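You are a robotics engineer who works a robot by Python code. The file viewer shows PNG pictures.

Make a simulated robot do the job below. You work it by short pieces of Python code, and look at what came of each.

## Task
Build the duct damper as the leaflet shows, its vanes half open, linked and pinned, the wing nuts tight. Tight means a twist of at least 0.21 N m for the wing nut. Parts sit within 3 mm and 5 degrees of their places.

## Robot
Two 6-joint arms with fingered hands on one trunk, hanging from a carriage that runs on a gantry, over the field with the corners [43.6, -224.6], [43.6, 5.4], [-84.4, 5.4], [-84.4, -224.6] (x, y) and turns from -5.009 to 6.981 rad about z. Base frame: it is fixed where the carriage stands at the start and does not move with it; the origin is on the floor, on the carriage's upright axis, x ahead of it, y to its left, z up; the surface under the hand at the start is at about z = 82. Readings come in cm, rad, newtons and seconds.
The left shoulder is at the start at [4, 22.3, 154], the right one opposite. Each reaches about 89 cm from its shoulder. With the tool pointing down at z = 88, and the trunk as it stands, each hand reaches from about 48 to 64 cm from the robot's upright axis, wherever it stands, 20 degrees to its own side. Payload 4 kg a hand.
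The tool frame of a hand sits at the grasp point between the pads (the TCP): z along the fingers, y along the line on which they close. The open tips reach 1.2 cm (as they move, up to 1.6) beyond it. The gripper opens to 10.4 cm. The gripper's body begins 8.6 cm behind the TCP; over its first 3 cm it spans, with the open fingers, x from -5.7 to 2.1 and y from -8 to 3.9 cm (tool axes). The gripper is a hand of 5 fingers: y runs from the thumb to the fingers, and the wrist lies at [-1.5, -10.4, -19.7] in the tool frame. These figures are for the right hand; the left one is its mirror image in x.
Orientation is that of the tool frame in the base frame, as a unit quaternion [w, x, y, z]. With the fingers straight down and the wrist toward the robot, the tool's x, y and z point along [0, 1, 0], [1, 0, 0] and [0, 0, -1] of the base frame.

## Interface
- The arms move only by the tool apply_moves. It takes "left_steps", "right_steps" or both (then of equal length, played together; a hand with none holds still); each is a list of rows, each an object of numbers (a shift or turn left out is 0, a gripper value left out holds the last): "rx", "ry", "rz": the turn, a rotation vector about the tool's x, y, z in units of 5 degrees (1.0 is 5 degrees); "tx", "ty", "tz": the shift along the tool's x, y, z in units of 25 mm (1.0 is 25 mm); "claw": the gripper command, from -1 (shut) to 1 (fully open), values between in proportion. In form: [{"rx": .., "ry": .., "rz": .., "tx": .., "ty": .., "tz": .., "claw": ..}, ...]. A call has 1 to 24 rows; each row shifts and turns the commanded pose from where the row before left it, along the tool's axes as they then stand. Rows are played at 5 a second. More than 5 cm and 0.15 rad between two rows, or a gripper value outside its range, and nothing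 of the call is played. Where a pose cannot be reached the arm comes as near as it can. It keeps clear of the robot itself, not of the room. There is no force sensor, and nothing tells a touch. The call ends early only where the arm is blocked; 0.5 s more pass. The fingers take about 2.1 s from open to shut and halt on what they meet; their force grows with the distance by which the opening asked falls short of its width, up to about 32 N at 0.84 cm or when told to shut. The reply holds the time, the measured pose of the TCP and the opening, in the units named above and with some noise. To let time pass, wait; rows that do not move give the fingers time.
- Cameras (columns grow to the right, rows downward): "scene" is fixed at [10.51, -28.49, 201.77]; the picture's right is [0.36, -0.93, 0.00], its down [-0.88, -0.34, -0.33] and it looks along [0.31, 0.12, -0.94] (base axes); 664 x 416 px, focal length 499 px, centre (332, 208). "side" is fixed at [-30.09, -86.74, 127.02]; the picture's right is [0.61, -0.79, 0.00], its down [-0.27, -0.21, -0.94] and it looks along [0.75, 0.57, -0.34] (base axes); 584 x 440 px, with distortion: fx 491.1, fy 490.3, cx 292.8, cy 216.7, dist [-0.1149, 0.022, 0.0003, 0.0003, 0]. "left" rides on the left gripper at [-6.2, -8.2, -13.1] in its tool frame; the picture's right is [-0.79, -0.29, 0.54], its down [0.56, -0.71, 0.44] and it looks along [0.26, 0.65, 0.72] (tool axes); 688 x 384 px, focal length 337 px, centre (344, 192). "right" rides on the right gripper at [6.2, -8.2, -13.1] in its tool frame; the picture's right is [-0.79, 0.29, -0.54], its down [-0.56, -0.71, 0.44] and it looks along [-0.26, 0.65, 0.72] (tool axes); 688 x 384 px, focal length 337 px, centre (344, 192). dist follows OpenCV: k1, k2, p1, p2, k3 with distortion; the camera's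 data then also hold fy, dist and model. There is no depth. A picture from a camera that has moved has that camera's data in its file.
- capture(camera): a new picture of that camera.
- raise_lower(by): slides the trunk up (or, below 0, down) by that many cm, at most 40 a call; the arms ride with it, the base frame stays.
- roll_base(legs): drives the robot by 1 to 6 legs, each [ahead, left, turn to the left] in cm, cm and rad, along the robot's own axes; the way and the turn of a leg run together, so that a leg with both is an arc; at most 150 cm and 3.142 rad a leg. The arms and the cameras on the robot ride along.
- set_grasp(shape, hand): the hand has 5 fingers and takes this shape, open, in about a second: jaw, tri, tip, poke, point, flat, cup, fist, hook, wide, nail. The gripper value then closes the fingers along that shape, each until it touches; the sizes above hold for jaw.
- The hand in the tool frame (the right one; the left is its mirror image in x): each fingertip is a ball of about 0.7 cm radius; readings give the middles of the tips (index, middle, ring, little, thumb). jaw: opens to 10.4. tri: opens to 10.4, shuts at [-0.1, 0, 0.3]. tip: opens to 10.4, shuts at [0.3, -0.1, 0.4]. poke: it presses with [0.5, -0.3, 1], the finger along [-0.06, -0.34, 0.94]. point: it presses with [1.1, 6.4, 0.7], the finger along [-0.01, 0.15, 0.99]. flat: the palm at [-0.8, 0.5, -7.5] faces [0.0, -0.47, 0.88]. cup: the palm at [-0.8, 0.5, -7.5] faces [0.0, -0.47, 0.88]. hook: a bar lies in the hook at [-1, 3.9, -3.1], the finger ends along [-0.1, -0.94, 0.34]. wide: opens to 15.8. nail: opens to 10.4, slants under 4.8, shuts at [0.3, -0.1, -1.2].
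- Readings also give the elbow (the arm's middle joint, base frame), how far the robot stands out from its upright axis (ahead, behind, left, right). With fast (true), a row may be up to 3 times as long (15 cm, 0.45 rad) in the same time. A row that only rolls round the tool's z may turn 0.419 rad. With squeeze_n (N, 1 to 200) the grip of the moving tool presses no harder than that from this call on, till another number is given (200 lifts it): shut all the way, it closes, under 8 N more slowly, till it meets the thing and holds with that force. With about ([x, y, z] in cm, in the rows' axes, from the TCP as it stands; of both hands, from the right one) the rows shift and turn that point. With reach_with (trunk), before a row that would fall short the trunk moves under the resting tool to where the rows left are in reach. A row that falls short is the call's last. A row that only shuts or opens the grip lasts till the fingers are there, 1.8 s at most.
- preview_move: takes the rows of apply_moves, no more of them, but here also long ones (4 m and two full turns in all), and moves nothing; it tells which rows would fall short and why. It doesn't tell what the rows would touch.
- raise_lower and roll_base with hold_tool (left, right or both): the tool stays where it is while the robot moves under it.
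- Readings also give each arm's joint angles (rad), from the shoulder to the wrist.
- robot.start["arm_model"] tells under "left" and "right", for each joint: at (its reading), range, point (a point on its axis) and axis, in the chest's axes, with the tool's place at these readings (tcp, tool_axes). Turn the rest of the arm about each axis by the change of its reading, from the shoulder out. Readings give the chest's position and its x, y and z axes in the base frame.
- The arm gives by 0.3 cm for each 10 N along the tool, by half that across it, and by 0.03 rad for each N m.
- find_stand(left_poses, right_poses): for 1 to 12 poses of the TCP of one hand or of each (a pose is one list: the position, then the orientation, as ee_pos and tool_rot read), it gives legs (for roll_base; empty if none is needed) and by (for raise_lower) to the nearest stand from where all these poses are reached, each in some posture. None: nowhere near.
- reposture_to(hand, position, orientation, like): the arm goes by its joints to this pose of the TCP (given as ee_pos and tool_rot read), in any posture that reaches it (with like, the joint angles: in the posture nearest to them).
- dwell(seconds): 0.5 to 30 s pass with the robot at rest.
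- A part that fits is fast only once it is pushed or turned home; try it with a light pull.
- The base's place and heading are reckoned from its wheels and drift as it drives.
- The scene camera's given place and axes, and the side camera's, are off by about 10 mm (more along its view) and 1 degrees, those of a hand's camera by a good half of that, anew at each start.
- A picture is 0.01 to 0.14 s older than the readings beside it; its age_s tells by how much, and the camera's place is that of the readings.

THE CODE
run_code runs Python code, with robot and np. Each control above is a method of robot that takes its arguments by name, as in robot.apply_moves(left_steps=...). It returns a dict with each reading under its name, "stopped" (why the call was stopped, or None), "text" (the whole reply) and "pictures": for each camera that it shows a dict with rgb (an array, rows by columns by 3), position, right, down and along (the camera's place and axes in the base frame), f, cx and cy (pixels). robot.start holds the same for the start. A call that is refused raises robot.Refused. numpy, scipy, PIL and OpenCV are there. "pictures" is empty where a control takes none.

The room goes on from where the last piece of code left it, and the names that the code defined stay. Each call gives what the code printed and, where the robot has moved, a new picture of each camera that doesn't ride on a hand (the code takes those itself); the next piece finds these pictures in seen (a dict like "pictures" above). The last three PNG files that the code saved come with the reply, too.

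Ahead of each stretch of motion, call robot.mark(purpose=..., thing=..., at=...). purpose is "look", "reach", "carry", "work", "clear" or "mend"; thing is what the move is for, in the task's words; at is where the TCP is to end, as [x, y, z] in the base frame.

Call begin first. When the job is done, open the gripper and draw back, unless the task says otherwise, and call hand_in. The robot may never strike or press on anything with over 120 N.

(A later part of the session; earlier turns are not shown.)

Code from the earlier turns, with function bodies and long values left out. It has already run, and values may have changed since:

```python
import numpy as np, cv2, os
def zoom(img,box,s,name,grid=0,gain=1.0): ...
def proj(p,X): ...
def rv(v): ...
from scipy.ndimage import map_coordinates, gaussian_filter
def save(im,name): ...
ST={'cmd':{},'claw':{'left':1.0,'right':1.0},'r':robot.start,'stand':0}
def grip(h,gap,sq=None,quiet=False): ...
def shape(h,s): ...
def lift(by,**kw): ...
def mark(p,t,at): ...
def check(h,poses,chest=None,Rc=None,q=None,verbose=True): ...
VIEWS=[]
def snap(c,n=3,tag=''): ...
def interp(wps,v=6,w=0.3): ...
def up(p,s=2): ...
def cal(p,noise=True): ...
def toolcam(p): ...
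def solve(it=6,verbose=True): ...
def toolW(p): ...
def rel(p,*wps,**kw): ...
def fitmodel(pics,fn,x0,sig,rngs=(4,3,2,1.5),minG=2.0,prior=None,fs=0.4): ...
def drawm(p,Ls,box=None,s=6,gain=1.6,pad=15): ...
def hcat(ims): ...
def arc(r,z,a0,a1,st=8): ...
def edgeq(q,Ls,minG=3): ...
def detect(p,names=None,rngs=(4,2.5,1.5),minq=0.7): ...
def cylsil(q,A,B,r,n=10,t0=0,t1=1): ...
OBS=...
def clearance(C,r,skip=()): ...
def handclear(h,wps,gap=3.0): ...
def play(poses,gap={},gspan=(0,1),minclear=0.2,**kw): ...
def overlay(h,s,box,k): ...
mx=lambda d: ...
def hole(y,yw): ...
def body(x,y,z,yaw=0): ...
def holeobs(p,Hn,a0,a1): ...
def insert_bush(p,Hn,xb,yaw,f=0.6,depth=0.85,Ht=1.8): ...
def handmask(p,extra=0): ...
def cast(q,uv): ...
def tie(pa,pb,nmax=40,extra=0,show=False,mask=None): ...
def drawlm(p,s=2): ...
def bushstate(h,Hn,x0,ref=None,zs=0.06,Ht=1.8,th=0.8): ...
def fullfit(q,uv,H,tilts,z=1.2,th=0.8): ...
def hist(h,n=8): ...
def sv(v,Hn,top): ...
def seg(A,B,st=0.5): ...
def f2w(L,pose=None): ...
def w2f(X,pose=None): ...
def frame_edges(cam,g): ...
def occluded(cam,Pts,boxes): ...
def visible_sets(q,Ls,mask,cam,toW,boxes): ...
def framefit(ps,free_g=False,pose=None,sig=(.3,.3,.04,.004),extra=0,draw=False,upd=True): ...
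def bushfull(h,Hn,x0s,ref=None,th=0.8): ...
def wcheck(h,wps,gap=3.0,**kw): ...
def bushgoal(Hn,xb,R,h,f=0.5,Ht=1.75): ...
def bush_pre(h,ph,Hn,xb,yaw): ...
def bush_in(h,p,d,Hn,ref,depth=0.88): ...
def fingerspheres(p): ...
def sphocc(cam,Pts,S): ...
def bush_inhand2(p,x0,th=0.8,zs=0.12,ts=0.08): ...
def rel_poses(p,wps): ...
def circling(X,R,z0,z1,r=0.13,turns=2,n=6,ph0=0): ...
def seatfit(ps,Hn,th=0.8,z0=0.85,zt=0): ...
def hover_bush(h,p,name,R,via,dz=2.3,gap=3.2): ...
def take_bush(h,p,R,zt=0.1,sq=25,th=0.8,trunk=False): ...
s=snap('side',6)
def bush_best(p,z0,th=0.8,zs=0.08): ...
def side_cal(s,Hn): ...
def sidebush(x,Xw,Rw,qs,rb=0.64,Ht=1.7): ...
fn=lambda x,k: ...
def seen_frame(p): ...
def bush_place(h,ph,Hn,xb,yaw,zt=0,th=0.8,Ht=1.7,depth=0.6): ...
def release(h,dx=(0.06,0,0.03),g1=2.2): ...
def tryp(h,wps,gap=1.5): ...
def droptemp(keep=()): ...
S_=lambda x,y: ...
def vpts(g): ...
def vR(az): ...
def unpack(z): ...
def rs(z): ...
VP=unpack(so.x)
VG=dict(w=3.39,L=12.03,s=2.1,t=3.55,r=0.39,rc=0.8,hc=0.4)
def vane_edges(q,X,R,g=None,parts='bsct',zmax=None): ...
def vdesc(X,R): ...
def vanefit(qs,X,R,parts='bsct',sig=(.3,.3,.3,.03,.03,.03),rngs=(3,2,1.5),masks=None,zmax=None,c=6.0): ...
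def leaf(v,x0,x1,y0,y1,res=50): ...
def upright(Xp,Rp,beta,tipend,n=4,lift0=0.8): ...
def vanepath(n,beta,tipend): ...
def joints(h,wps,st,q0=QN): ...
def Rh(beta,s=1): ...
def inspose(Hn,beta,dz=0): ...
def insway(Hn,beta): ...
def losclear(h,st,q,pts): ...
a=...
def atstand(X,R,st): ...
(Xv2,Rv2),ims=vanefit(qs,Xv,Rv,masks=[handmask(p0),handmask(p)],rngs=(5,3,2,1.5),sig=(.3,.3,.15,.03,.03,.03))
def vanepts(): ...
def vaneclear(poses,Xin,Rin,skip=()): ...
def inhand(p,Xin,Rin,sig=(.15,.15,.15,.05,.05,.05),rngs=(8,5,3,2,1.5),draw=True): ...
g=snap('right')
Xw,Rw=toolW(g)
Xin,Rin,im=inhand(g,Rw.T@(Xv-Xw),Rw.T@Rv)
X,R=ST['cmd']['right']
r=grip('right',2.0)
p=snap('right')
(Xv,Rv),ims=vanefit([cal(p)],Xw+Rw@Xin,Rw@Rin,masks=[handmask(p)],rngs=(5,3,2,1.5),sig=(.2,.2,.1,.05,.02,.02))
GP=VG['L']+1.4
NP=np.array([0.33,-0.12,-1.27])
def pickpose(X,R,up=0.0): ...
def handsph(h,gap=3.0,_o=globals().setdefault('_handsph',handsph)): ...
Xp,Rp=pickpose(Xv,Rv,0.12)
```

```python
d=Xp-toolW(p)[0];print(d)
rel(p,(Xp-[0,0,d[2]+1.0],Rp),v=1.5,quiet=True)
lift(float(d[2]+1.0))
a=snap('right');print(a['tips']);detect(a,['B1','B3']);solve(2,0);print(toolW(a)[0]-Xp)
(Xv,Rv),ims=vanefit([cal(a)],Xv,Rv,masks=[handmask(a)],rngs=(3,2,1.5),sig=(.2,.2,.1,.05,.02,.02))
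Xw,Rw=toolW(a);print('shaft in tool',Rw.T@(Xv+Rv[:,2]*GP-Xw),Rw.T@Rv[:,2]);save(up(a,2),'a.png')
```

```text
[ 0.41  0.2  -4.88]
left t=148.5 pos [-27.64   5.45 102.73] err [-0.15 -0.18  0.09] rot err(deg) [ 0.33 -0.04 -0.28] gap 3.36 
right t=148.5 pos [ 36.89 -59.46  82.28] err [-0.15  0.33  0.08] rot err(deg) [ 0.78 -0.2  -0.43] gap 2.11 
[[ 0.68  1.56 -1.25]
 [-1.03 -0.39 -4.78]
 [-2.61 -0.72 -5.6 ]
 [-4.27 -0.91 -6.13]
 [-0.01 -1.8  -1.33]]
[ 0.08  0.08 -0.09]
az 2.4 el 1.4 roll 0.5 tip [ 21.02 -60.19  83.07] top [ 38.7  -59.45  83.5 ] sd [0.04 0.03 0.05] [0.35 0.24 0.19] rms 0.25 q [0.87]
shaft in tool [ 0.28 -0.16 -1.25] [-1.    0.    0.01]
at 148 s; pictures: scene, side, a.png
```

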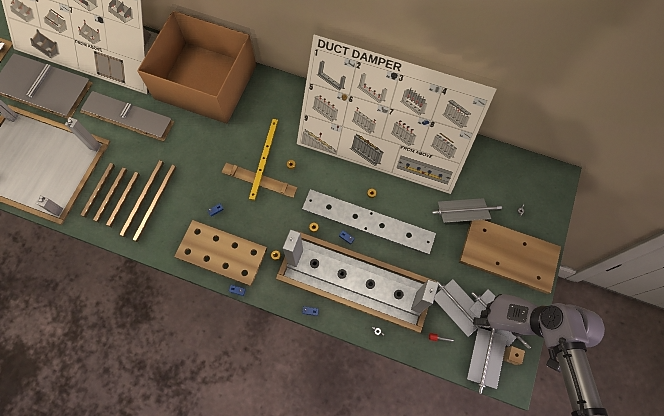

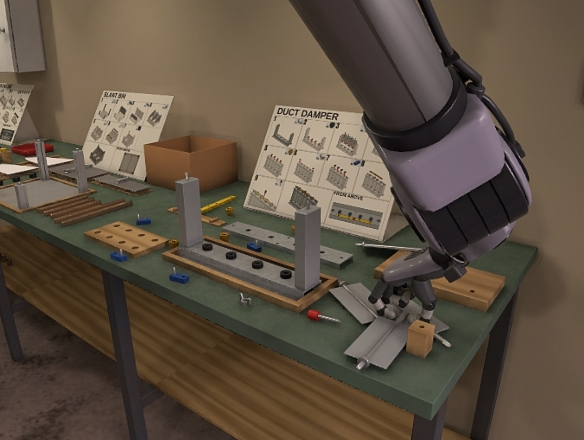

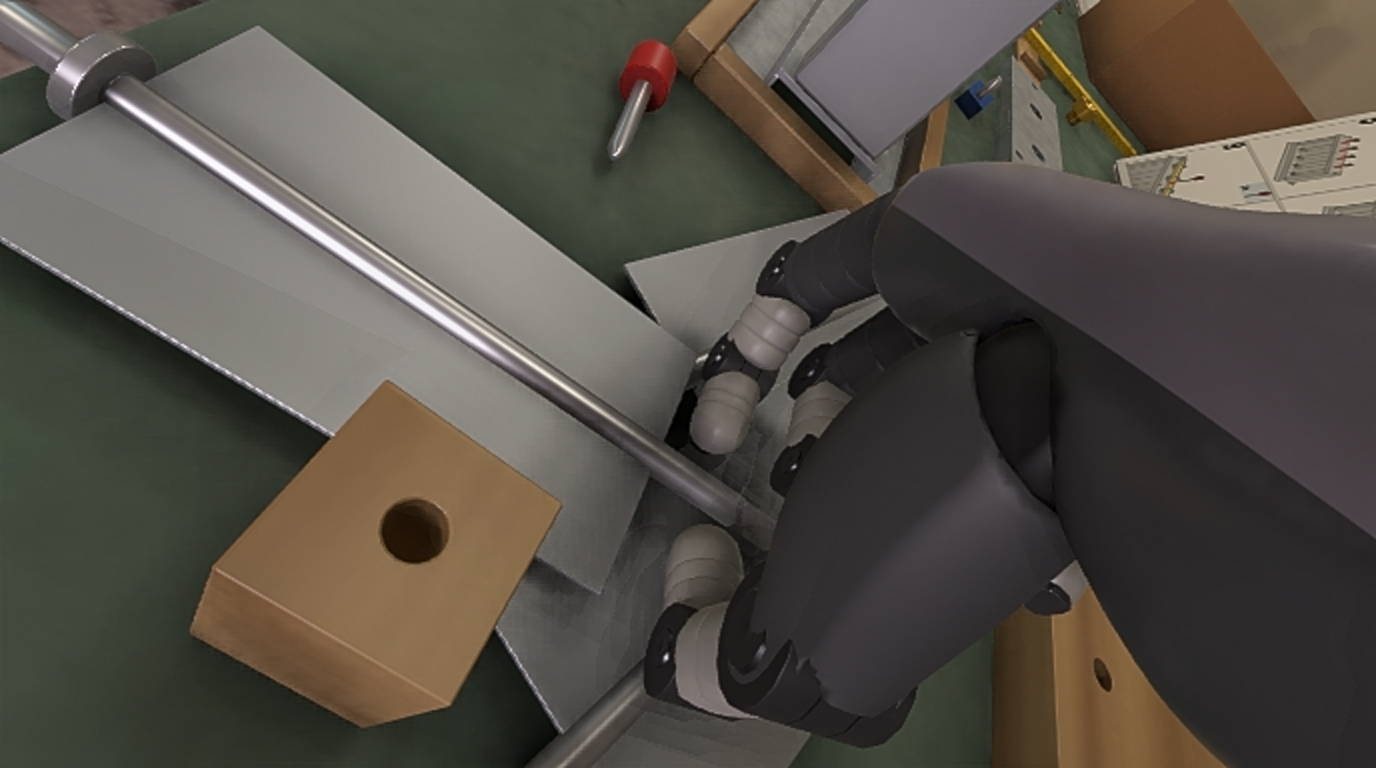

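```python
r=grip('right',0,5)
g=snap('right');detect(g,['B1','B3']);solve(2,0);Xw,Rw=toolW(g);print('tool',Xw,Xp)
Xin,Rin,im=inhand(g,Rw.T@(Xv-Xw),Rw.T@Rv);print(vdesc(Xw+Rw@Xin,Rw@Rin));save(im,'a.png');save(hcat([zoom(v['rgb'],(300,170,420,300),6,None,10,1.3) for v in(a,g)]),'b.png');print(r['text'])
```

```text
right t=149.4 pos [ 36.91 -59.42  82.32] err [-0.13  0.37  0.12] rot err(deg) [ 0.78 -0.2  -0.54] gap 0.72 
tips [[0.7, 0.88, -1.11], [-1.03, -0.39, -4.78], [-2.61, -0.72, -5.6], [-4.27, -0.91, -6.13], [0.0, -1.19, -1.29]]
tool [ 36.83 -59.34  82.24] [ 36.74 -59.45  82.31]
in hand: grip pt [ 0.26 -0.19 -1.26] tip [15.75 -0.3  -1.49] turned [ 0.26  0.11 -0.1 ] sd [0.04 0.03 0.05] rms 0.22 q 0.72
az 2.5 el 1.3 roll 0.2 tip [ 21.05 -60.22  83.14] top [ 38.73 -59.45  83.54]
clock: 149.4
left_ee_pos: [-27.65, 5.45, 102.72]
left_tool_rot: [-0.003, 0.38, 0.925, 0.03]
left_finger_gap: 3.36
left_shape: tri
left_fingertips: [[-0.76, 2.38, 0.41], [1.01, 2.3, 0.44], [2.68, -0.76, -5.52], [4.19, -0.95, -6.22], [0.01, -2.36, 0.33]]
left_joint angles: [-0.065, 0.607, 0.0, 2.094, 0.426, -1.271, 0.295]
left_elbow: [-58.78, -22.48, 111.72]
right_ee_pos: [36.91, -59.42, 82.32]
right_tool_rot: [0.019, -0.019, 1.0, 0.003]
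right_finger_gap: 0.72
right_shape: nail
right_fingertips: [[0.7, 0.88, -1.11], [-1.03, -0.39, -4.78], [-2.61, -0.72, -5.6], [-4.27, -0.91, -6.13], [0.0, -1.19, -1.29]]
right_joint angles: [0.319, 0.644, 0.0, 0.901, 1.283, -1.143, -1.445]
right_elbow: [9.02, -75.01, 115.29]
right joints allow a turn about the tool's z of: [3.316, -0.175]
trunk travel left (down, up): [-57.4, 22.6]
robot x, y, heading: [-32.24, -55.7, 0.789]
stands out: [52.8, 9.4, 49.5, 66.0]
chest position: [-32.42, -55.81, 140.24]
chest axes: [[0.7037, 0.7105, 0.0001], [-0.7105, 0.7037, 0.0001], [0.0, -0.0001, 1.0]]
at 149 s; pictures: scene, side, a.png, b.png
```

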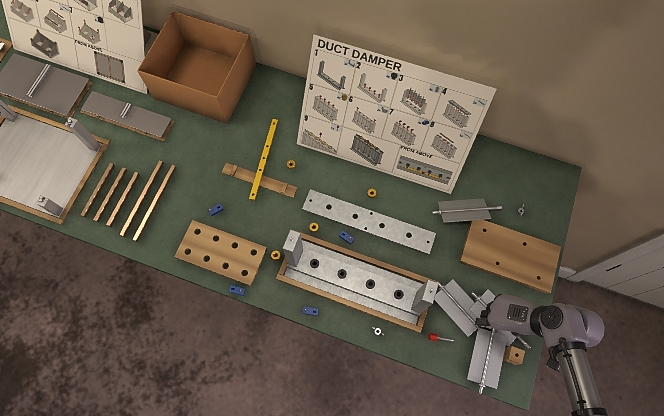

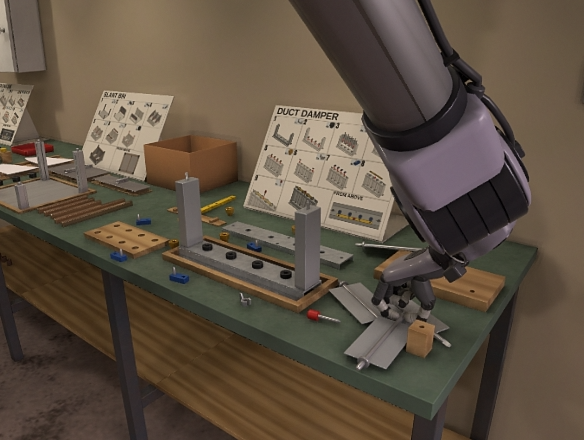

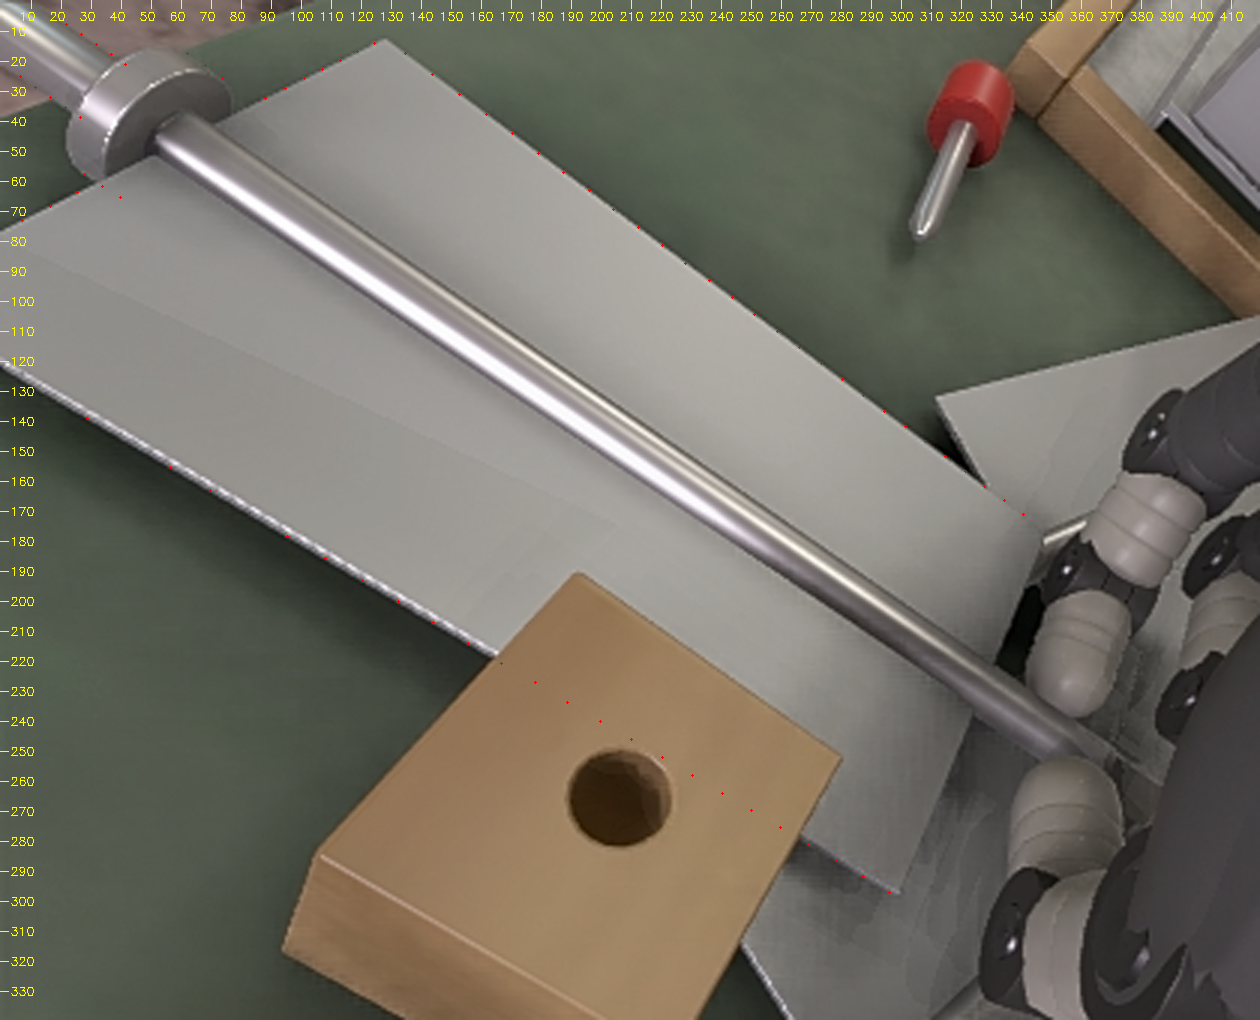

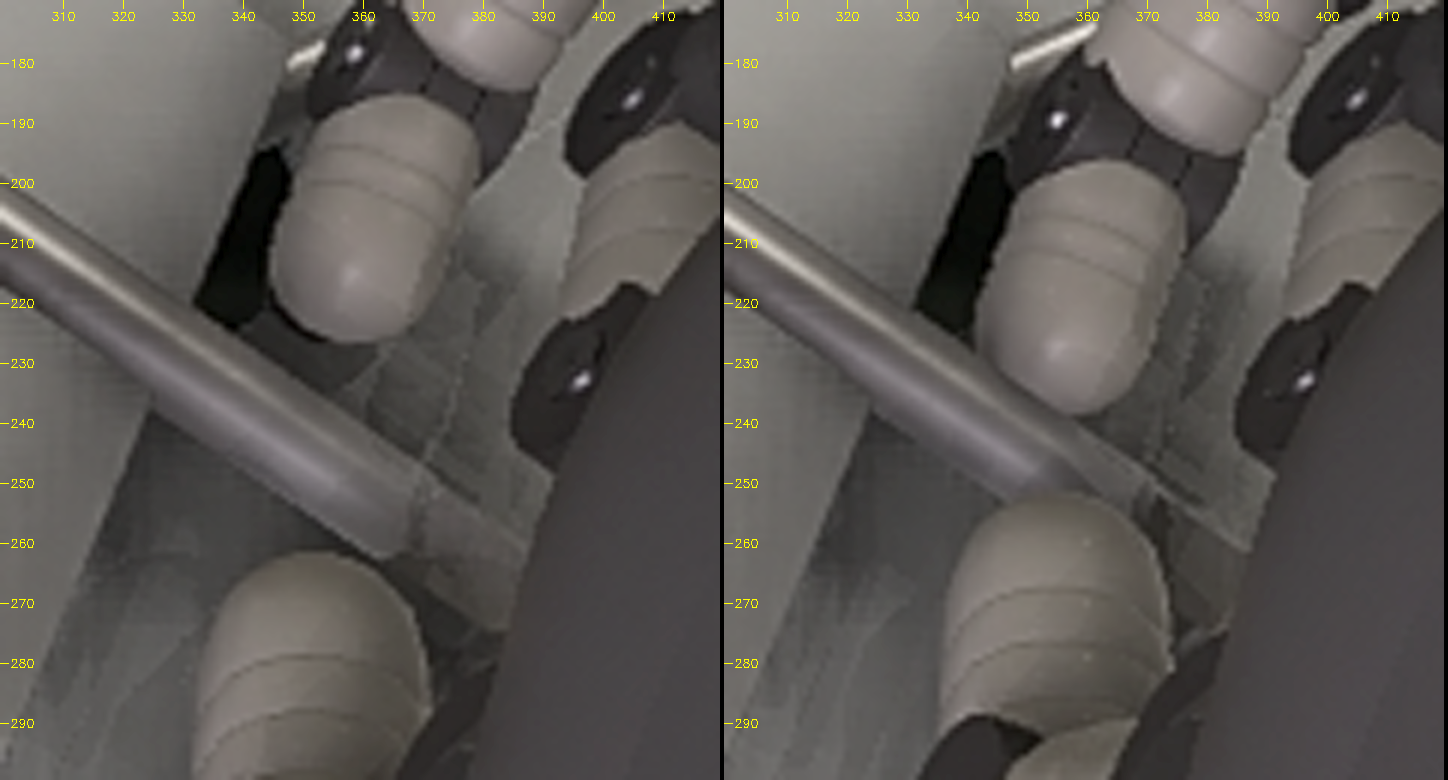

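```python
VG=dict(w=3.4,L=12.0,s=2.1,t=3.55,r=0.4,rc=0.85,hc=0.42,tb=0.075)
def vane_edges(q,X,R,g=None,parts='bsct',zmax=None):
    g=g or VG;w,L,s,t,r,rc,hc,tb=[g[k] for k in('w','L','s','t','r','rc','hc','tb')];W=lambda P_:np.asarray(P_,float)@R.T+X;E=[]
    c=R.T@(q['position']-X);sy=np.sign(c[1]);zm=L if zmax is None else min(L,zmax)
    if 'b' in parts:
        for sx in(1,-1):
            y=sy*tb*(-1 if c[0]*sx>w else 1);E.append(W(np.linspace([sx*w,y,.3],[sx*w,y,L-.3],29)[:int(29*zm/L)]))
        for z in((0,L) if zmax is None else (0,)):
            y=sy*tb*(-1 if (c[2]<0 if z==0 else c[2]>L) else 1)
            E+=[W(np.linspace([sx*1.4,y,z],[sx*(w-.2),y,z],8)) for sx in(1,-1)]
    if 's' in parts: E+=cylsil(q,W([0,0,-hc-.45]),W([0,0,-s+.8]),r,6)
    if 'c' in parts:
        a=np.degrees(np.arctan2(c[1],c[0]));E.append(W(arc(rc,-hc if c[2]>0 else 0,a+35,a+80,5)));E.append(W(arc(rc,-hc if c[2]>0 else 0,a-80,a-35,5)))
        if c[2]>0: E.append(W(arc(rc,0,a-60,a+60,8)))
    if 't' in parts: E+=cylsil(q,W([0,0,L+.3]),W([0,0,L+t-1.2]),r,8)
    return E
def keepmask(q,E,m,boxes=()):
    keep=[];Hh,Ww=q['rgb'].shape[:2]
    for Lr in E:
        uv=proj(q,Lr);ok=((Lr-q['position'])@q['along']>3)&(uv[:,0]>4)&(uv[:,0]<Ww-5)&(uv[:,1]>4)&(uv[:,1]<Hh-5)
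        if m is not None: ok&=~m[np.clip(uv[:,1],0,Hh-1).astype(int),np.clip(uv[:,0],0,Ww-1).astype(int)]
        if len(boxes): ok&=~occluded(q['position'],Lr,boxes)
        keep.append(np.where(ok)[0] if ok.sum()>2 else None)
    return keep
rv_=[v for v in VIEWS if v['cam']=='right' and v['stand']==ST['stand']];print([(v['id'],v['t']) for v in rv_])
OBS['block']=(29.6,33.1,-67.0,-63.3,82,86.6)
sel=[rv_[0],rv_[1],rv_[2],rv_[3],rv_[-1]];qs=[cal(v) for v in sel];P0=[]
for v,q,ini in zip(sel,qs,[VP['v2'],VP['v2'],(Xv,rv(Rv[:,2]*0)@Rv),(Xv,Rv),(Xv,Rv)]):
    P0.append(vanefit([q],*ini,masks=[handmask(v)],rngs=(6,4,3,2,1.5),sig=(.2,.2,.1,.05,.02,.02))[0])
ks=['w','rc','hc','tb','r'];keeps=[keepmask(q,vane_edges(q,*P_),handmask(v),[OBS['block']]) for v,q,P_ in zip(sel,qs,P0)]
def fn(x,k):
    g_=dict(VG);g_.update({n:VG[n]+x[i] for i,n in enumerate(ks)});z=x[5+6*k:11+6*k];X,R=P0[k]
    return [Lr[i] for Lr,i in zip(vane_edges(qs[k],X+z[:3],rv(z[3:])@R,g_),keeps[k]) if i is not None]
x,sd,e=fitmodel(qs,fn,np.zeros(35),[.05,.1,.1,.04,.02]+[.2,.2,.2,.03,.03,.03]*5,rngs=(3,2,1.5),minG=1.5)
print({n:round(VG[n]+x[i],3) for i,n in enumerate(ks)},sd[:5],e)
for k in range(5): z=x[5+6*k:11+6*k];print(vdesc(P0[k][0]+z[:3],rv(z[3:])@P0[k][1]),edgeq(qs[k],fn(x,k),2))
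save(hcat([drawm(qs[4],fn(x,4),(0,0,140,130),6,1.2),drawm(qs[1],fn(x,1),(0,65,140,195),6,1.2)]),'a.png')
```

```text
[(96, 138.1), (97, 139.3), (98, 142.3), (99, 146.7), (100, 148.5), (101, 149.4)]
az 1.4 el 2.5 roll -6.1 tip [ 21.04 -60.06  82.95] top [ 38.67 -59.62  83.74] sd [0.01 0.01 0.03] [0.27 0.45 0.16] rms 0.28 q [0.77]
az 1.6 el 2.2 roll -6.5 tip [ 21.   -60.15  83.03] top [ 38.63 -59.65  83.71] sd [0.01 0.01 0.02] [0.16 0.29 0.15] rms 0.27 q [0.79]
az 2.4 el 1.8 roll 3.2 tip [ 21.09 -60.24  82.99] top [ 38.72 -59.49  83.53] sd [0.01 0.01 0.01] [0.17 0.26 0.15] rms 0.25 q [0.83]
az 2.4 el 1.5 roll -0.3 tip [ 20.86 -60.23  83.05] top [ 38.49 -59.48  83.5 ] sd [0.01 0.01 0.02] [0.2  0.3  0.15] rms 0.22 q [0.78]
az 2.6 el 1.2 roll -0.4 tip [ 20.91 -60.18  83.05] top [ 38.53 -59.39  83.43] sd [0.04 0.04 0.06] [0.43 0.28 0.2 ] rms 0.25 q [0.78]
{'w': np.float64(3.437), 'rc': np.float64(0.932), 'hc': np.float64(0.408), 'tb': np.float64(-0.056), 'r': np.float64(0.395)} [0.01 0.01 0.01 0.01 0.  ] 0.2779364480929065
az 1.3 el 3.0 roll -5.2 tip [ 21.07 -60.03  82.88] top [ 38.69 -59.63  83.79] 0.8819444444444444
az 1.4 el 2.7 roll -5.3 tip [ 21.03 -60.12  82.97] top [ 38.66 -59.68  83.81] 0.9212598425196851
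az 2.1 el 2.6 roll 4.1 tip [ 21.12 -60.19  82.89] top [ 38.74 -59.53  83.68] 0.9166666666666666
az 2.3 el 2.1 roll 0.7 tip [ 20.89 -60.19  82.96] top [ 38.51 -59.5   83.6 ] 0.8931297709923665
az 2.3 el 1.6 roll 0.6 tip [ 20.98 -60.16  83.06] top [ 38.6  -59.45  83.55] 0.8529411764705882
at 149 s; pictures: a.png
```

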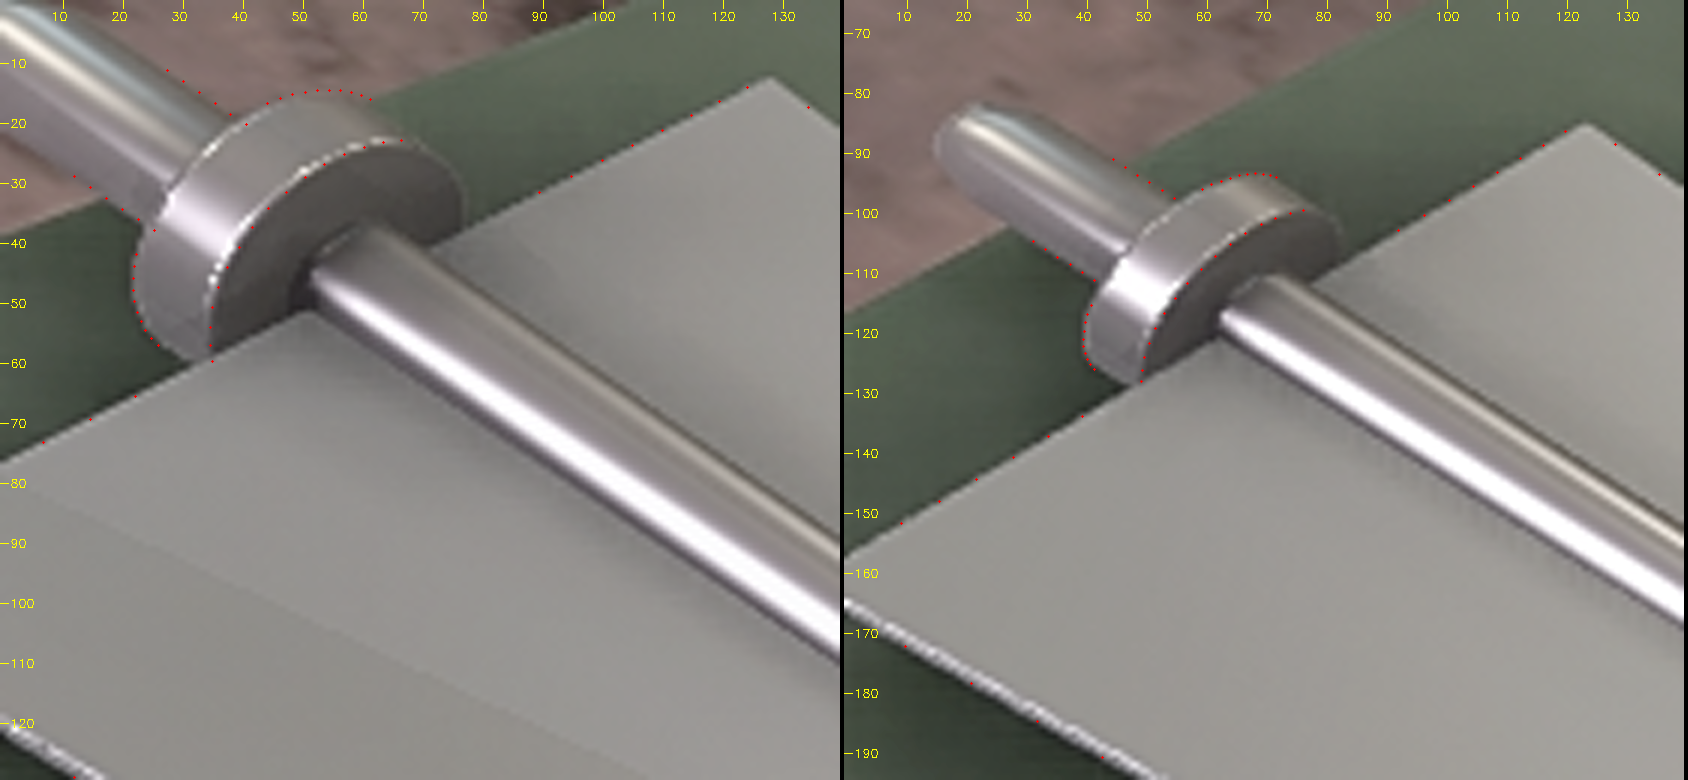

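```python
VG=dict(w=3.4,L=12.0,s=2.1,t=3.55,r=0.395,rc=0.9,hc=0.4,tb=0.06,zc=0.1)
def vane_edges(q,X,R,g=None,parts='bsct',zmax=None):
    g=g or VG;w,L,s,t,r,rc,hc,tb,zc=[g[k] for k in('w','L','s','t','r','rc','hc','tb','zc')];W=lambda P_:np.asarray(P_,float)@R.T+X;E=[]
    c=R.T@(q['position']-X);sy=np.sign(c[1]);zm=L if zmax is None else min(L,zmax)
    if 'b' in parts:
        for sx in(1,-1):
            y=sy*tb*(-1 if c[0]*sx>3.4 else 1);E.append(W(np.linspace([sx*w,y,.3],[sx*w,y,L-.3],29)[:int(29*zm/L)]))
        for z in((0,L) if zmax is None else (0,)):
            y=sy*tb*(-1 if (c[2]<0 if z==0 else c[2]>12) else 1)
            E+=[W(np.linspace([sx*1.4,y,z],[sx*(w-.2),y,z],8)) for sx in(1,-1)]
    if 's' in parts: E+=cylsil(q,W([0,0,-1.0]),W([0,0,-1.4]),r,5)
    if 'c' in parts:
        a=np.degrees(np.arctan2(c[1],c[0]));zb=-zc-hc if c[2]>0 else -zc;E.append(W(arc(rc,zb,a+35,a+75,5)));E.append(W(arc(rc,zb,a-75,a-35,5)))
        if c[2]>0: E.append(W(arc(rc,-zc,a-60,a+60,8)))
    if 't' in parts: E+=cylsil(q,W([0,0,L+.3]),W([0,0,L+t-1.2]),r,8)
    return E
ks=['L','rc','hc','tb','r','zc'];P0=[vanefit([q],*P_,masks=[handmask(v)],rngs=(3,2,1.5),sig=(.2,.2,.1,.05,.02,.02))[0] for v,q,P_ in zip(sel,qs,P0)]
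keeps=[keepmask(q,vane_edges(q,*P_),handmask(v),[OBS['block']]) for v,q,P_ in zip(sel,qs,P0)]
def fn(x,k):
    g_=dict(VG);g_.update({n:VG[n]+x[i] for i,n in enumerate(ks)});z=x[6+6*k:12+6*k];X,R=P0[k]
    return [Lr[i] for Lr,i in zip(vane_edges(qs[k],X+z[:3],rv(z[3:])@R,g_),keeps[k]) if i is not None]
x,sd,e=fitmodel(qs,fn,np.zeros(36),[.1,.1,.1,.03,.02,.1]+[.2,.2,.2,.03,.03,.03]*5,rngs=(3,2,1.5,1.5),minG=1.5)
print({n:round(float(VG[n]+x[i]),3) for i,n in enumerate(ks)},sd[:6],e)
for k in range(5): z=x[6+6*k:12+6*k];print(vdesc(P0[k][0]+z[:3],rv(z[3:])@P0[k][1]),edgeq(qs[k],fn(x,k),2))
save(hcat([drawm(qs[4],fn(x,4),(0,0,140,130),6,1.2),drawm(qs[1],fn(x,1),(0,65,140,195),6,1.2)]),'a.png')
```

```text
az 1.4 el 2.7 roll -5.0 tip [ 21.1  -60.    82.76] top [ 38.72 -59.57  83.6 ] sd [0.01 0.01 0.03] [0.26 0.36 0.11] rms 0.22 q [0.9]
az 1.5 el 2.4 roll -5.6 tip [ 21.05 -60.08  82.88] top [ 38.68 -59.6   83.61] sd [0.01 0.01 0.01] [0.15 0.23 0.11] rms 0.20 q [0.93]
az 2.3 el 2.0 roll 4.3 tip [ 21.15 -60.16  82.85] top [ 38.77 -59.46  83.46] sd [0.01 0.01 0.01] [0.17 0.23 0.13] rms 0.23 q [0.94]
az 2.4 el 1.6 roll 0.8 tip [ 20.92 -60.16  82.91] top [ 38.55 -59.44  83.39] sd [0.01 0.01 0.02] [0.19 0.27 0.12] rms 0.21 q [0.93]
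az 2.6 el 1.1 roll -0.1 tip [ 21.04 -60.18  83.07] top [ 38.67 -59.37  83.41] sd [0.03 0.02 0.04] [0.3  0.21 0.16] rms 0.22 q [0.93]
Traceback (most recent call last):
  File "code112", line 22, in <module>
    x,sd,e=fitmodel(qs,fn,np.zeros(36),[.1,.1,.1,.03,.02,.1]+[.2,.2,.2,.03,.03,.03]*5,rngs=(3,2,1.5,1.5),minG=1.5)
           ~~~~~~~~^^^^^^^^^^^^^^^^^^^^^^^^^^^^^^^^^^^^^^^^^^^^^^^^^^^^^^^^^^^^^^^^^^^^^^^^^^^^^^^^^^^^^^^^^^^^^^^
  File "code112", line 21, in fn
    return [Lr[i] for Lr,i in zip(vane_edges(qs[k],X+z[:3],rv(z[3:])@R,g_),keeps[k]) if i is not None]
            ~~^^^
IndexError: index 28 is out of bounds for axis 0 with size 28
at 149 s; pictures: none, as the robot has not moved
```

```python
src='''
def vane_edges(q,X,R,g=None,parts='bsct',zmax=None):
    g=g or VG;w,L,s,t,r,rc,hc,tb,zc=[g[k] for k in('w','L','s','t','r','rc','hc','tb','zc')];W=lambda P_:np.asarray(P_,float)@R.T+X;E=[]
    c=R.T@(q['position']-X);sy=np.sign(c[1]);nz=29 if zmax is None else min(29,int(29*zmax/12))
    if 'b' in parts:
        for sx in(1,-1):
            y=sy*tb*(-1 if c[0]*sx>3.4 else 1);E.append(W(np.linspace([sx*w,y,.3],[sx*w,y,L-.3],29)[:nz]))
        for z in((0,L) if zmax is None else (0,)):
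            y=sy*tb*(-1 if (c[2]<0 if z==0 else c[2]>12) else 1)
            E+=[W(np.linspace([sx*1.4,y,z],[sx*(w-.2),y,z],8)) for sx in(1,-1)]
    if 's' in parts: E+=cylsil(q,W([0,0,-1.0]),W([0,0,-1.4]),r,5)
    if 'c' in parts:
        a=np.degrees(np.arctan2(c[1],c[0]));zb=-zc-hc if c[2]>0 else -zc;E.append(W(arc(rc,zb,a+35,a+75,5)));E.append(W(arc(rc,zb,a-75,a-35,5)))
        if c[2]>0: E.append(W(arc(rc,-zc,a-60,a+60,8)))
    if 't' in parts: E+=cylsil(q,W([0,0,L+.3]),W([0,0,L+t-1.2]),r,8)
    return E
'''
open('lib16.py','w').write(src);exec(src)
x,sd,e=fitmodel(qs,fn,np.zeros(36),[.1,.1,.1,.03,.02,.1]+[.2,.2,.2,.03,.03,.03]*5,rngs=(3,2,1.5,1.5),minG=1.5)
print({n:round(float(VG[n]+x[i]),3) for i,n in enumerate(ks)},sd[:6],e)
for k in range(5): z=x[6+6*k:12+6*k];print(vdesc(P0[k][0]+z[:3],rv(z[3:])@P0[k][1]),edgeq(qs[k],fn(x,k),2))
save(hcat([drawm(qs[4],fn(x,4),(0,0,140,130),6,1.2),drawm(qs[1],fn(x,1),(0,65,140,195),6,1.2)]),'a.png')
```

```text
{'L': 11.957, 'rc': 0.898, 'hc': 0.404, 'tb': 0.083, 'r': 0.39, 'zc': 0.111} [0.02 0.01 0.01 0.02 0.   0.01] 0.20826469232956987
az 1.5 el 2.5 roll -5.5 tip [ 21.12 -60.01  82.82] top [ 38.75 -59.57  83.58] 0.8928571428571429
az 1.6 el 2.2 roll -6.0 tip [ 21.08 -60.1   82.92] top [ 38.71 -59.6   83.61] 0.9435483870967742
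az 2.3 el 2.0 roll 3.8 tip [ 21.17 -60.17  82.87] top [ 38.79 -59.46  83.47] 0.9572649572649573
az 2.4 el 1.4 roll 0.3 tip [ 20.94 -60.18  82.95] top [ 38.57 -59.43  83.38] 0.9291338582677166
az 2.6 el 1.1 roll -0.3 tip [ 21.03 -60.16  83.04] top [ 38.66 -59.35  83.37] 0.8969072164948454
at 149 s; pictures: a.png
```

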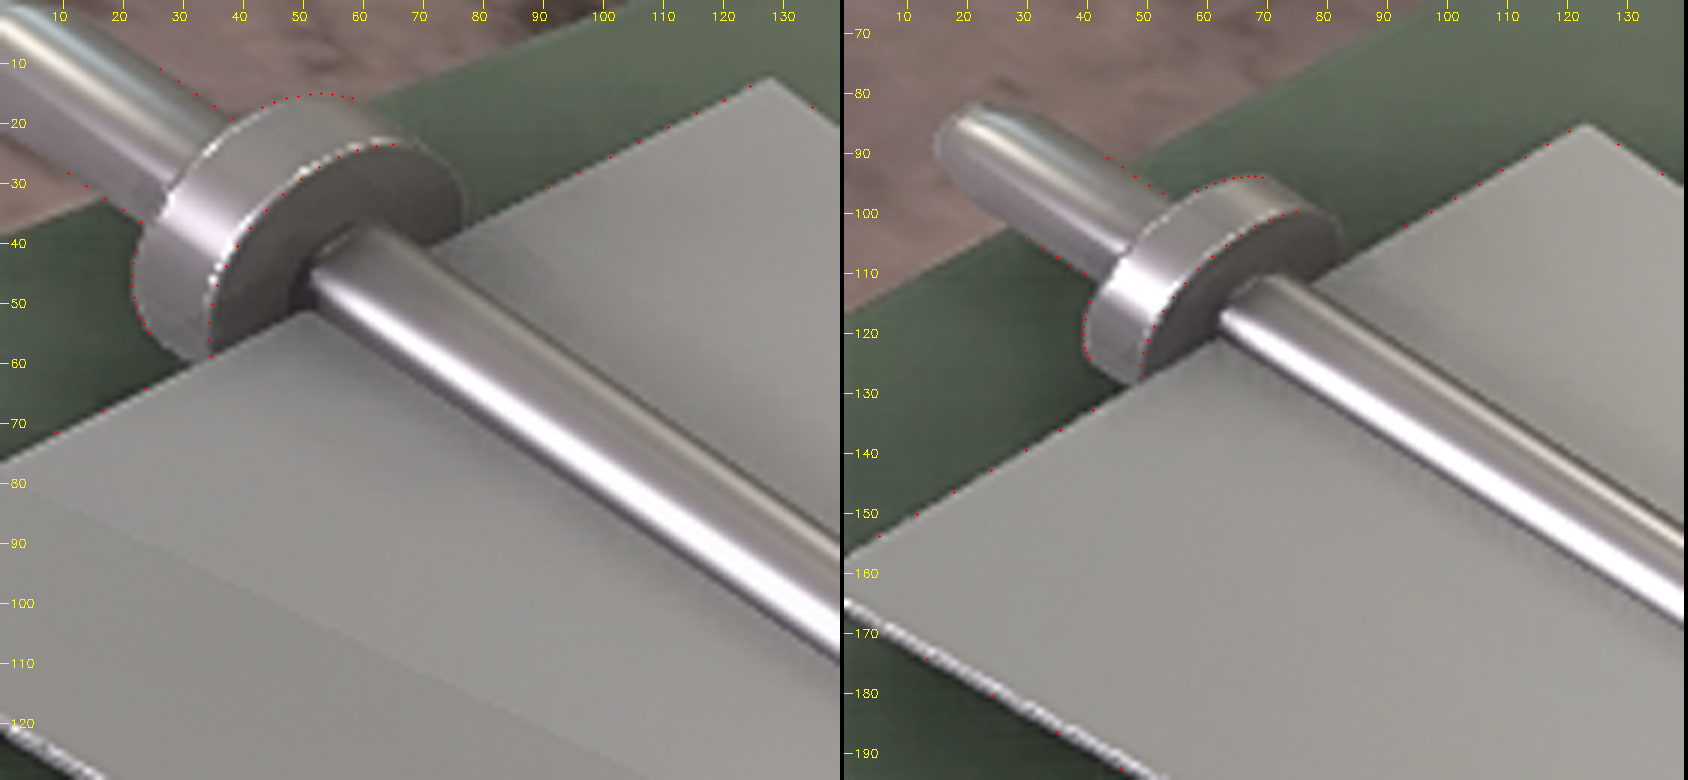

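```python
VG.update(w=3.41,L=12.0,tb=0.08,r=0.392,zc=0.11)
def inhand(p,Xin,Rin,sig=(.15,.15,.15,.08,.08,.08),rngs=(8,5,3,2,1.5),pre=True,boxes=()):
    tc=toolcam(p);m=handmask(p);C=Xin+Rin[:,2]*GP
    def pose(x): R2=rv(x[3:6])@Rin;return C+x[:3]-R2[:,2]*GP,R2
    x=np.zeros(6)
    if pre:
        im=gaussian_filter(np.sqrt(p['rgb'].astype(np.float32)/255),(1.5,1.5,0));gx=np.gradient(im,axis=1);gy=np.gradient(im,axis=0);bs=(-1,None)
        for a in np.radians(np.arange(-12,12.1,1.0)):
            for b in np.radians(np.arange(-12,12.1,1.0)):
                for c in np.radians((-10,0,10)):
                    z=np.array([0,0,0,c,a,b]);X,R=pose(z);E=[np.linspace([sx*3.41,0,.5],[sx*3.41,0,11],12)@R.T+X for sx in(1,-1)]+[np.linspace([sx*1.4,0,0],[sx*3.2,0,0],4)@R.T+X for sx in(1,-1)];s=0
                    for L in E:
                        uv=proj(tc,L);t=uv[-1]-uv[0];t/=np.linalg.norm(t);ok=(uv[:,0]>1)&(uv[:,0]<686)&(uv[:,1]>1)&(uv[:,1]<382);u,v=np.round(uv[ok]).astype(int).T
                        s+=np.clip(np.linalg.norm(-t[1]*gx[v,u]+t[0]*gy[v,u],axis=1),0,0.04).sum()
                    s-=0.15*np.linalg.norm(z)
                    if s>bs[0]: bs=(s,z)
        x=bs[1]
    for rg in(rngs,(2,1.5)):
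        keep=keepmask(tc,vane_edges(tc,*pose(x)),m)
        fn=lambda x,k:[Lr[i] for Lr,i in zip(vane_edges(tc,*pose(x)),keep) if i is not None]
        x,sd,e=fitmodel([tc],fn,x,sig,rngs=rg,minG=1.5,prior=np.r_[0,0,0,x[3:]])
    X2,R2=pose(x)
    print('in hand: grip pt',X2+R2[:,2]*GP,'tip',X2-R2[:,2]*VG['s'],'turned',np.degrees(x[3:]),'sd',sd[:3],'rms %.2f q %.2f'%(e,edgeq(tc,fn(x,0),2)))
    return X2,R2,drawm(tc,fn(x,0),(0,0,420,340),3,1.2)
Xin,Rin,im=inhand(g,Xin,Rin,pre=False)
def vpose(tip,az,el,roll=0):
    """vane pose (X,R) from its tip; az: where the top points / tool z at upright"""
    a,e=np.radians([az,el]);u=np.array([np.cos(a)*np.cos(e),np.sin(a)*np.cos(e),np.sin(e)]);w=np.array([-np.sin(a),np.cos(a),0]);R=np.c_[w,np.cross(u,w),u]
    return np.array(tip)+u*VG['s'],R
def toolfor(tip,az,el,Xin,Rin):
    """tool pose that puts the held vane's tip at tip, its axis at az/el"""
    a,e=np.radians([az,el]);u=np.array([np.cos(a)*np.cos(e),np.sin(a)*np.cos(e),np.sin(e)]);w=np.array([-np.sin(a),np.cos(a),0])
    ut=Rin[:,2];wt=np.array([0,1.,0]);wt-=ut*(wt@ut);wt/=np.linalg.norm(wt)
    R=np.c_[u,w,np.cross(u,w)]@np.c_[ut,wt,np.cross(ut,wt)].T
    return np.array(tip)-R@(Xin-ut*VG['s']),R
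Xw,Rw=toolW(g);tip0=Xw+Rw@(Xin-Rin[:,2]*VG['s']);print(tip0,toolfor(tip0,2.6,1.1,Xin,Rin)[0]-Xw)
w1=[toolfor(tip0+[0.1,0,-0.05],2.6,6,Xin,Rin),toolfor([22.5,-59.3,82.85],2.6,16,Xin,Rin),toolfor([24.5,-58.5,82.6],2.6,30,Xin,Rin)]
w2=[toolfor([24.8,-58.5,82.55],2.6,45,Xin,Rin),toolfor([25,-58.3,82.55],-8,60,Xin,Rin),toolfor([25,-58,82.6],-22,75,Xin,Rin),toolfor([25,-58,83.5],-35,90,Xin,Rin),toolfor([26,-57,88],-38,90,Xin,Rin)]
print(vaneclear([(Xw,Rw)]+w1+w2,Xin,Rin,('table',)),handclear('right',[(Xw,Rw)]+w1+w2,.8));check('right',rel_poses(g,interp([(Xw,Rw)]+w1+w2)))
mark('carry','vane',w2[-1][0])
rel(g,*w1,v=2.0,w=0.08,squeeze_n=6,minclear=-0.5)
g2=snap('right');print(g2['tips'][[0,4]]);Xin2,Rin2,im=inhand(g2,Xin,Rin);Xw,Rw=toolW(g2);print(vdesc(Xw+Rw@Xin2,Rw@Rin2));save(im,'a.png')
```

```text
in hand: grip pt [ 0.28 -0.09 -1.1 ] tip [15.77 -0.24 -1.4 ] turned [ 0.72  0.25 -0.18] sd [0.04 0.02 0.04] rms 0.25 q 0.81
[ 21.04 -60.16  83.05] [ 0.   -0.03  0.02]
(0.16, 2, 5, 'block') (1.12, 0, 1, 'table')
right max err 0.02 margins [0.71 0.54 0.76 1.11 0.85 1.55] min|q5| 0.28 max dq 0.73 end [-0.31  0.14  0.    1.71 -1.62 -0.83  0.23]
right t=151.7 pos [ 38.91 -57.98  89.6 ] err [-0.01  0.24  0.1 ] rot err(deg) [ 0.63 -0.02 -0.3 ] gap 0.2 
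[[ 0.65  0.57 -1.21]
 [ 0.02 -1.11 -1.22]]
in hand: grip pt [ 0.42 -0.19 -0.7 ] tip [15.74 -2.49 -0.84] turned [-0.74 -0.55 -7.92] sd [0.01 0.02 0.04] rms 0.27 q 0.73
az 12.1 el 30.2 roll -4.2 tip [ 24.93 -61.02  82.35] top [ 39.84 -57.84  91.24]
at 152 s; pictures: scene, side, a.png
```

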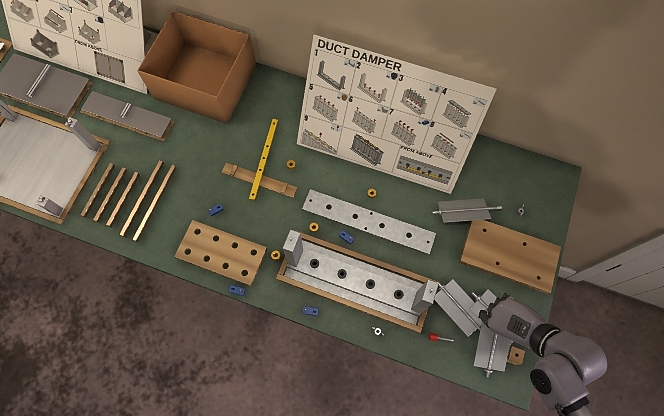

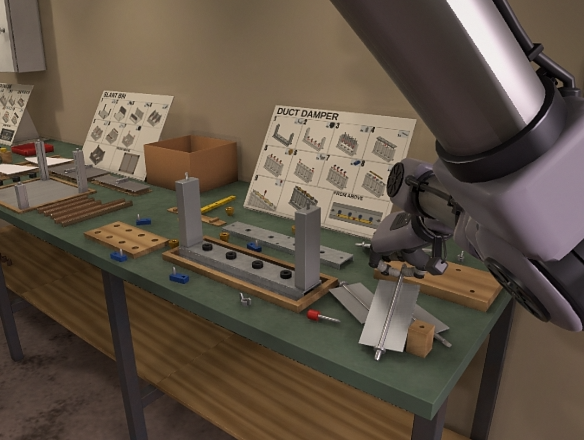

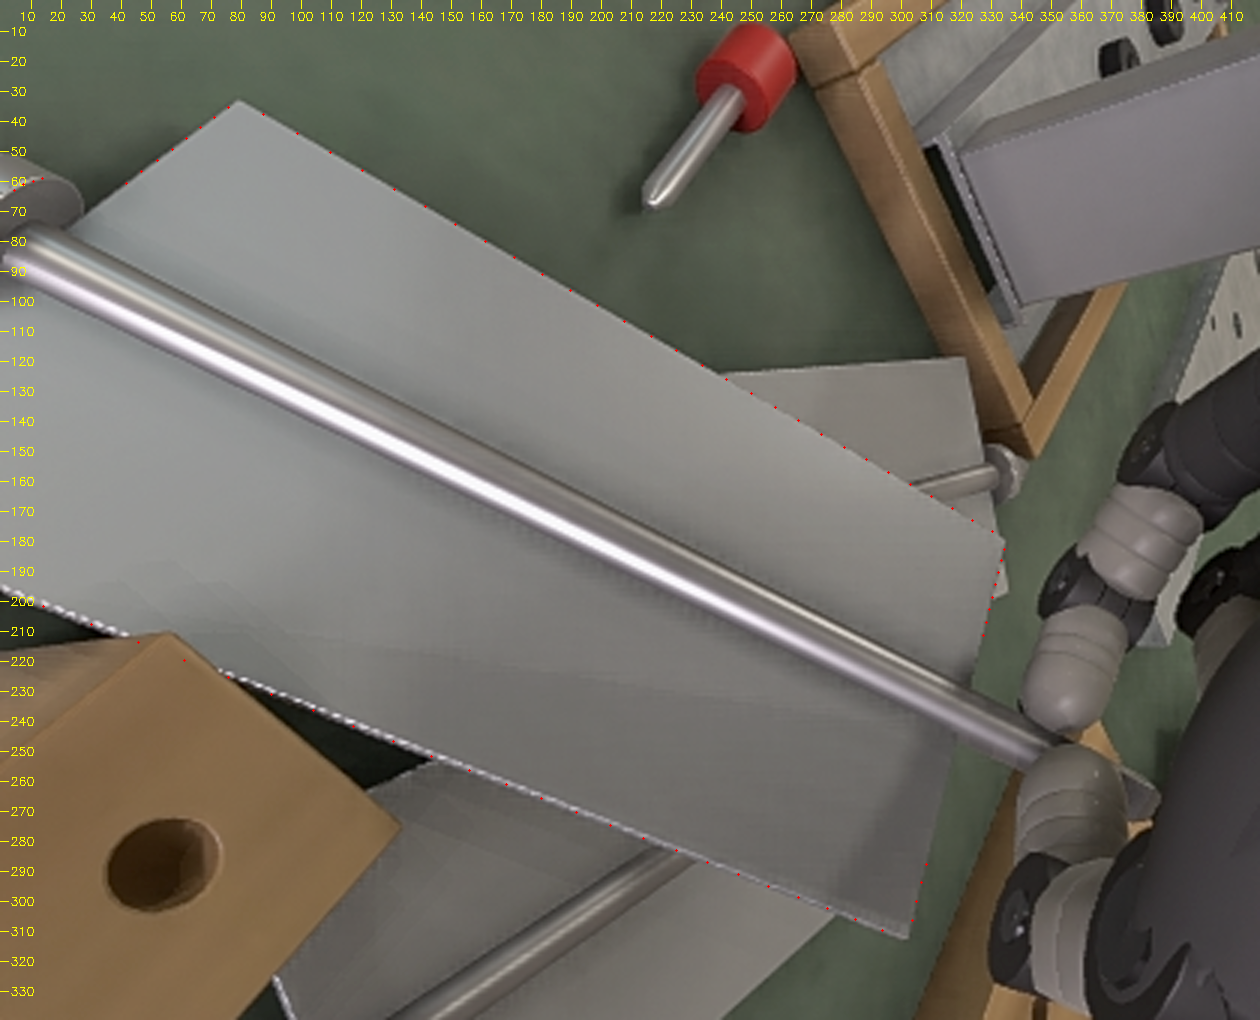

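```python
r=robot.capture(camera='right');print(r['clock'],r.get('right_fingertips'),r.get('right_finger_gap'))
g3=snap('right');Xin3,Rin3,im=inhand(g3,Xin2,Rin2,pre=False);print(vdesc(Xw+Rw@Xin3,Rw@Rin3));save(im,'a.png')
s=snap('side');save(zoom(s['rgb'],(340,230,470,370),7,None,10,1.4),'b.png')
```

```text
Traceback (most recent call last):
  File "code115", line 1, in <module>
    r=robot.capture(camera='right');print(r['clock'],r.get('right_fingertips'),r.get('right_finger_gap'))
                                          ~^^^^^^^^^
KeyError: 'clock'
at 152 s; pictures: none, as the robot has not moved
```

```python
g3=snap('right');Xin3,Rin3,im=inhand(g3,Xin2,Rin2,pre=False);print(vdesc(Xw+Rw@Xin3,Rw@Rin3));save(im,'a.png')
s=snap('side');save(zoom(s['rgb'],(340,230,470,370),7,None,10,1.4),'b.png')
```

```text
in hand: grip pt [ 0.42 -0.19 -0.69] tip [15.74 -2.49 -0.84] turned [-0.13  0.1  -0.02] sd [0.01 0.02 0.04] rms 0.27 q 0.75
az 12.1 el 30.1 roll -4.1 tip [ 24.92 -61.03  82.36] top [ 39.85 -57.83  91.22]
at 152 s; pictures: a.png, b.png
```

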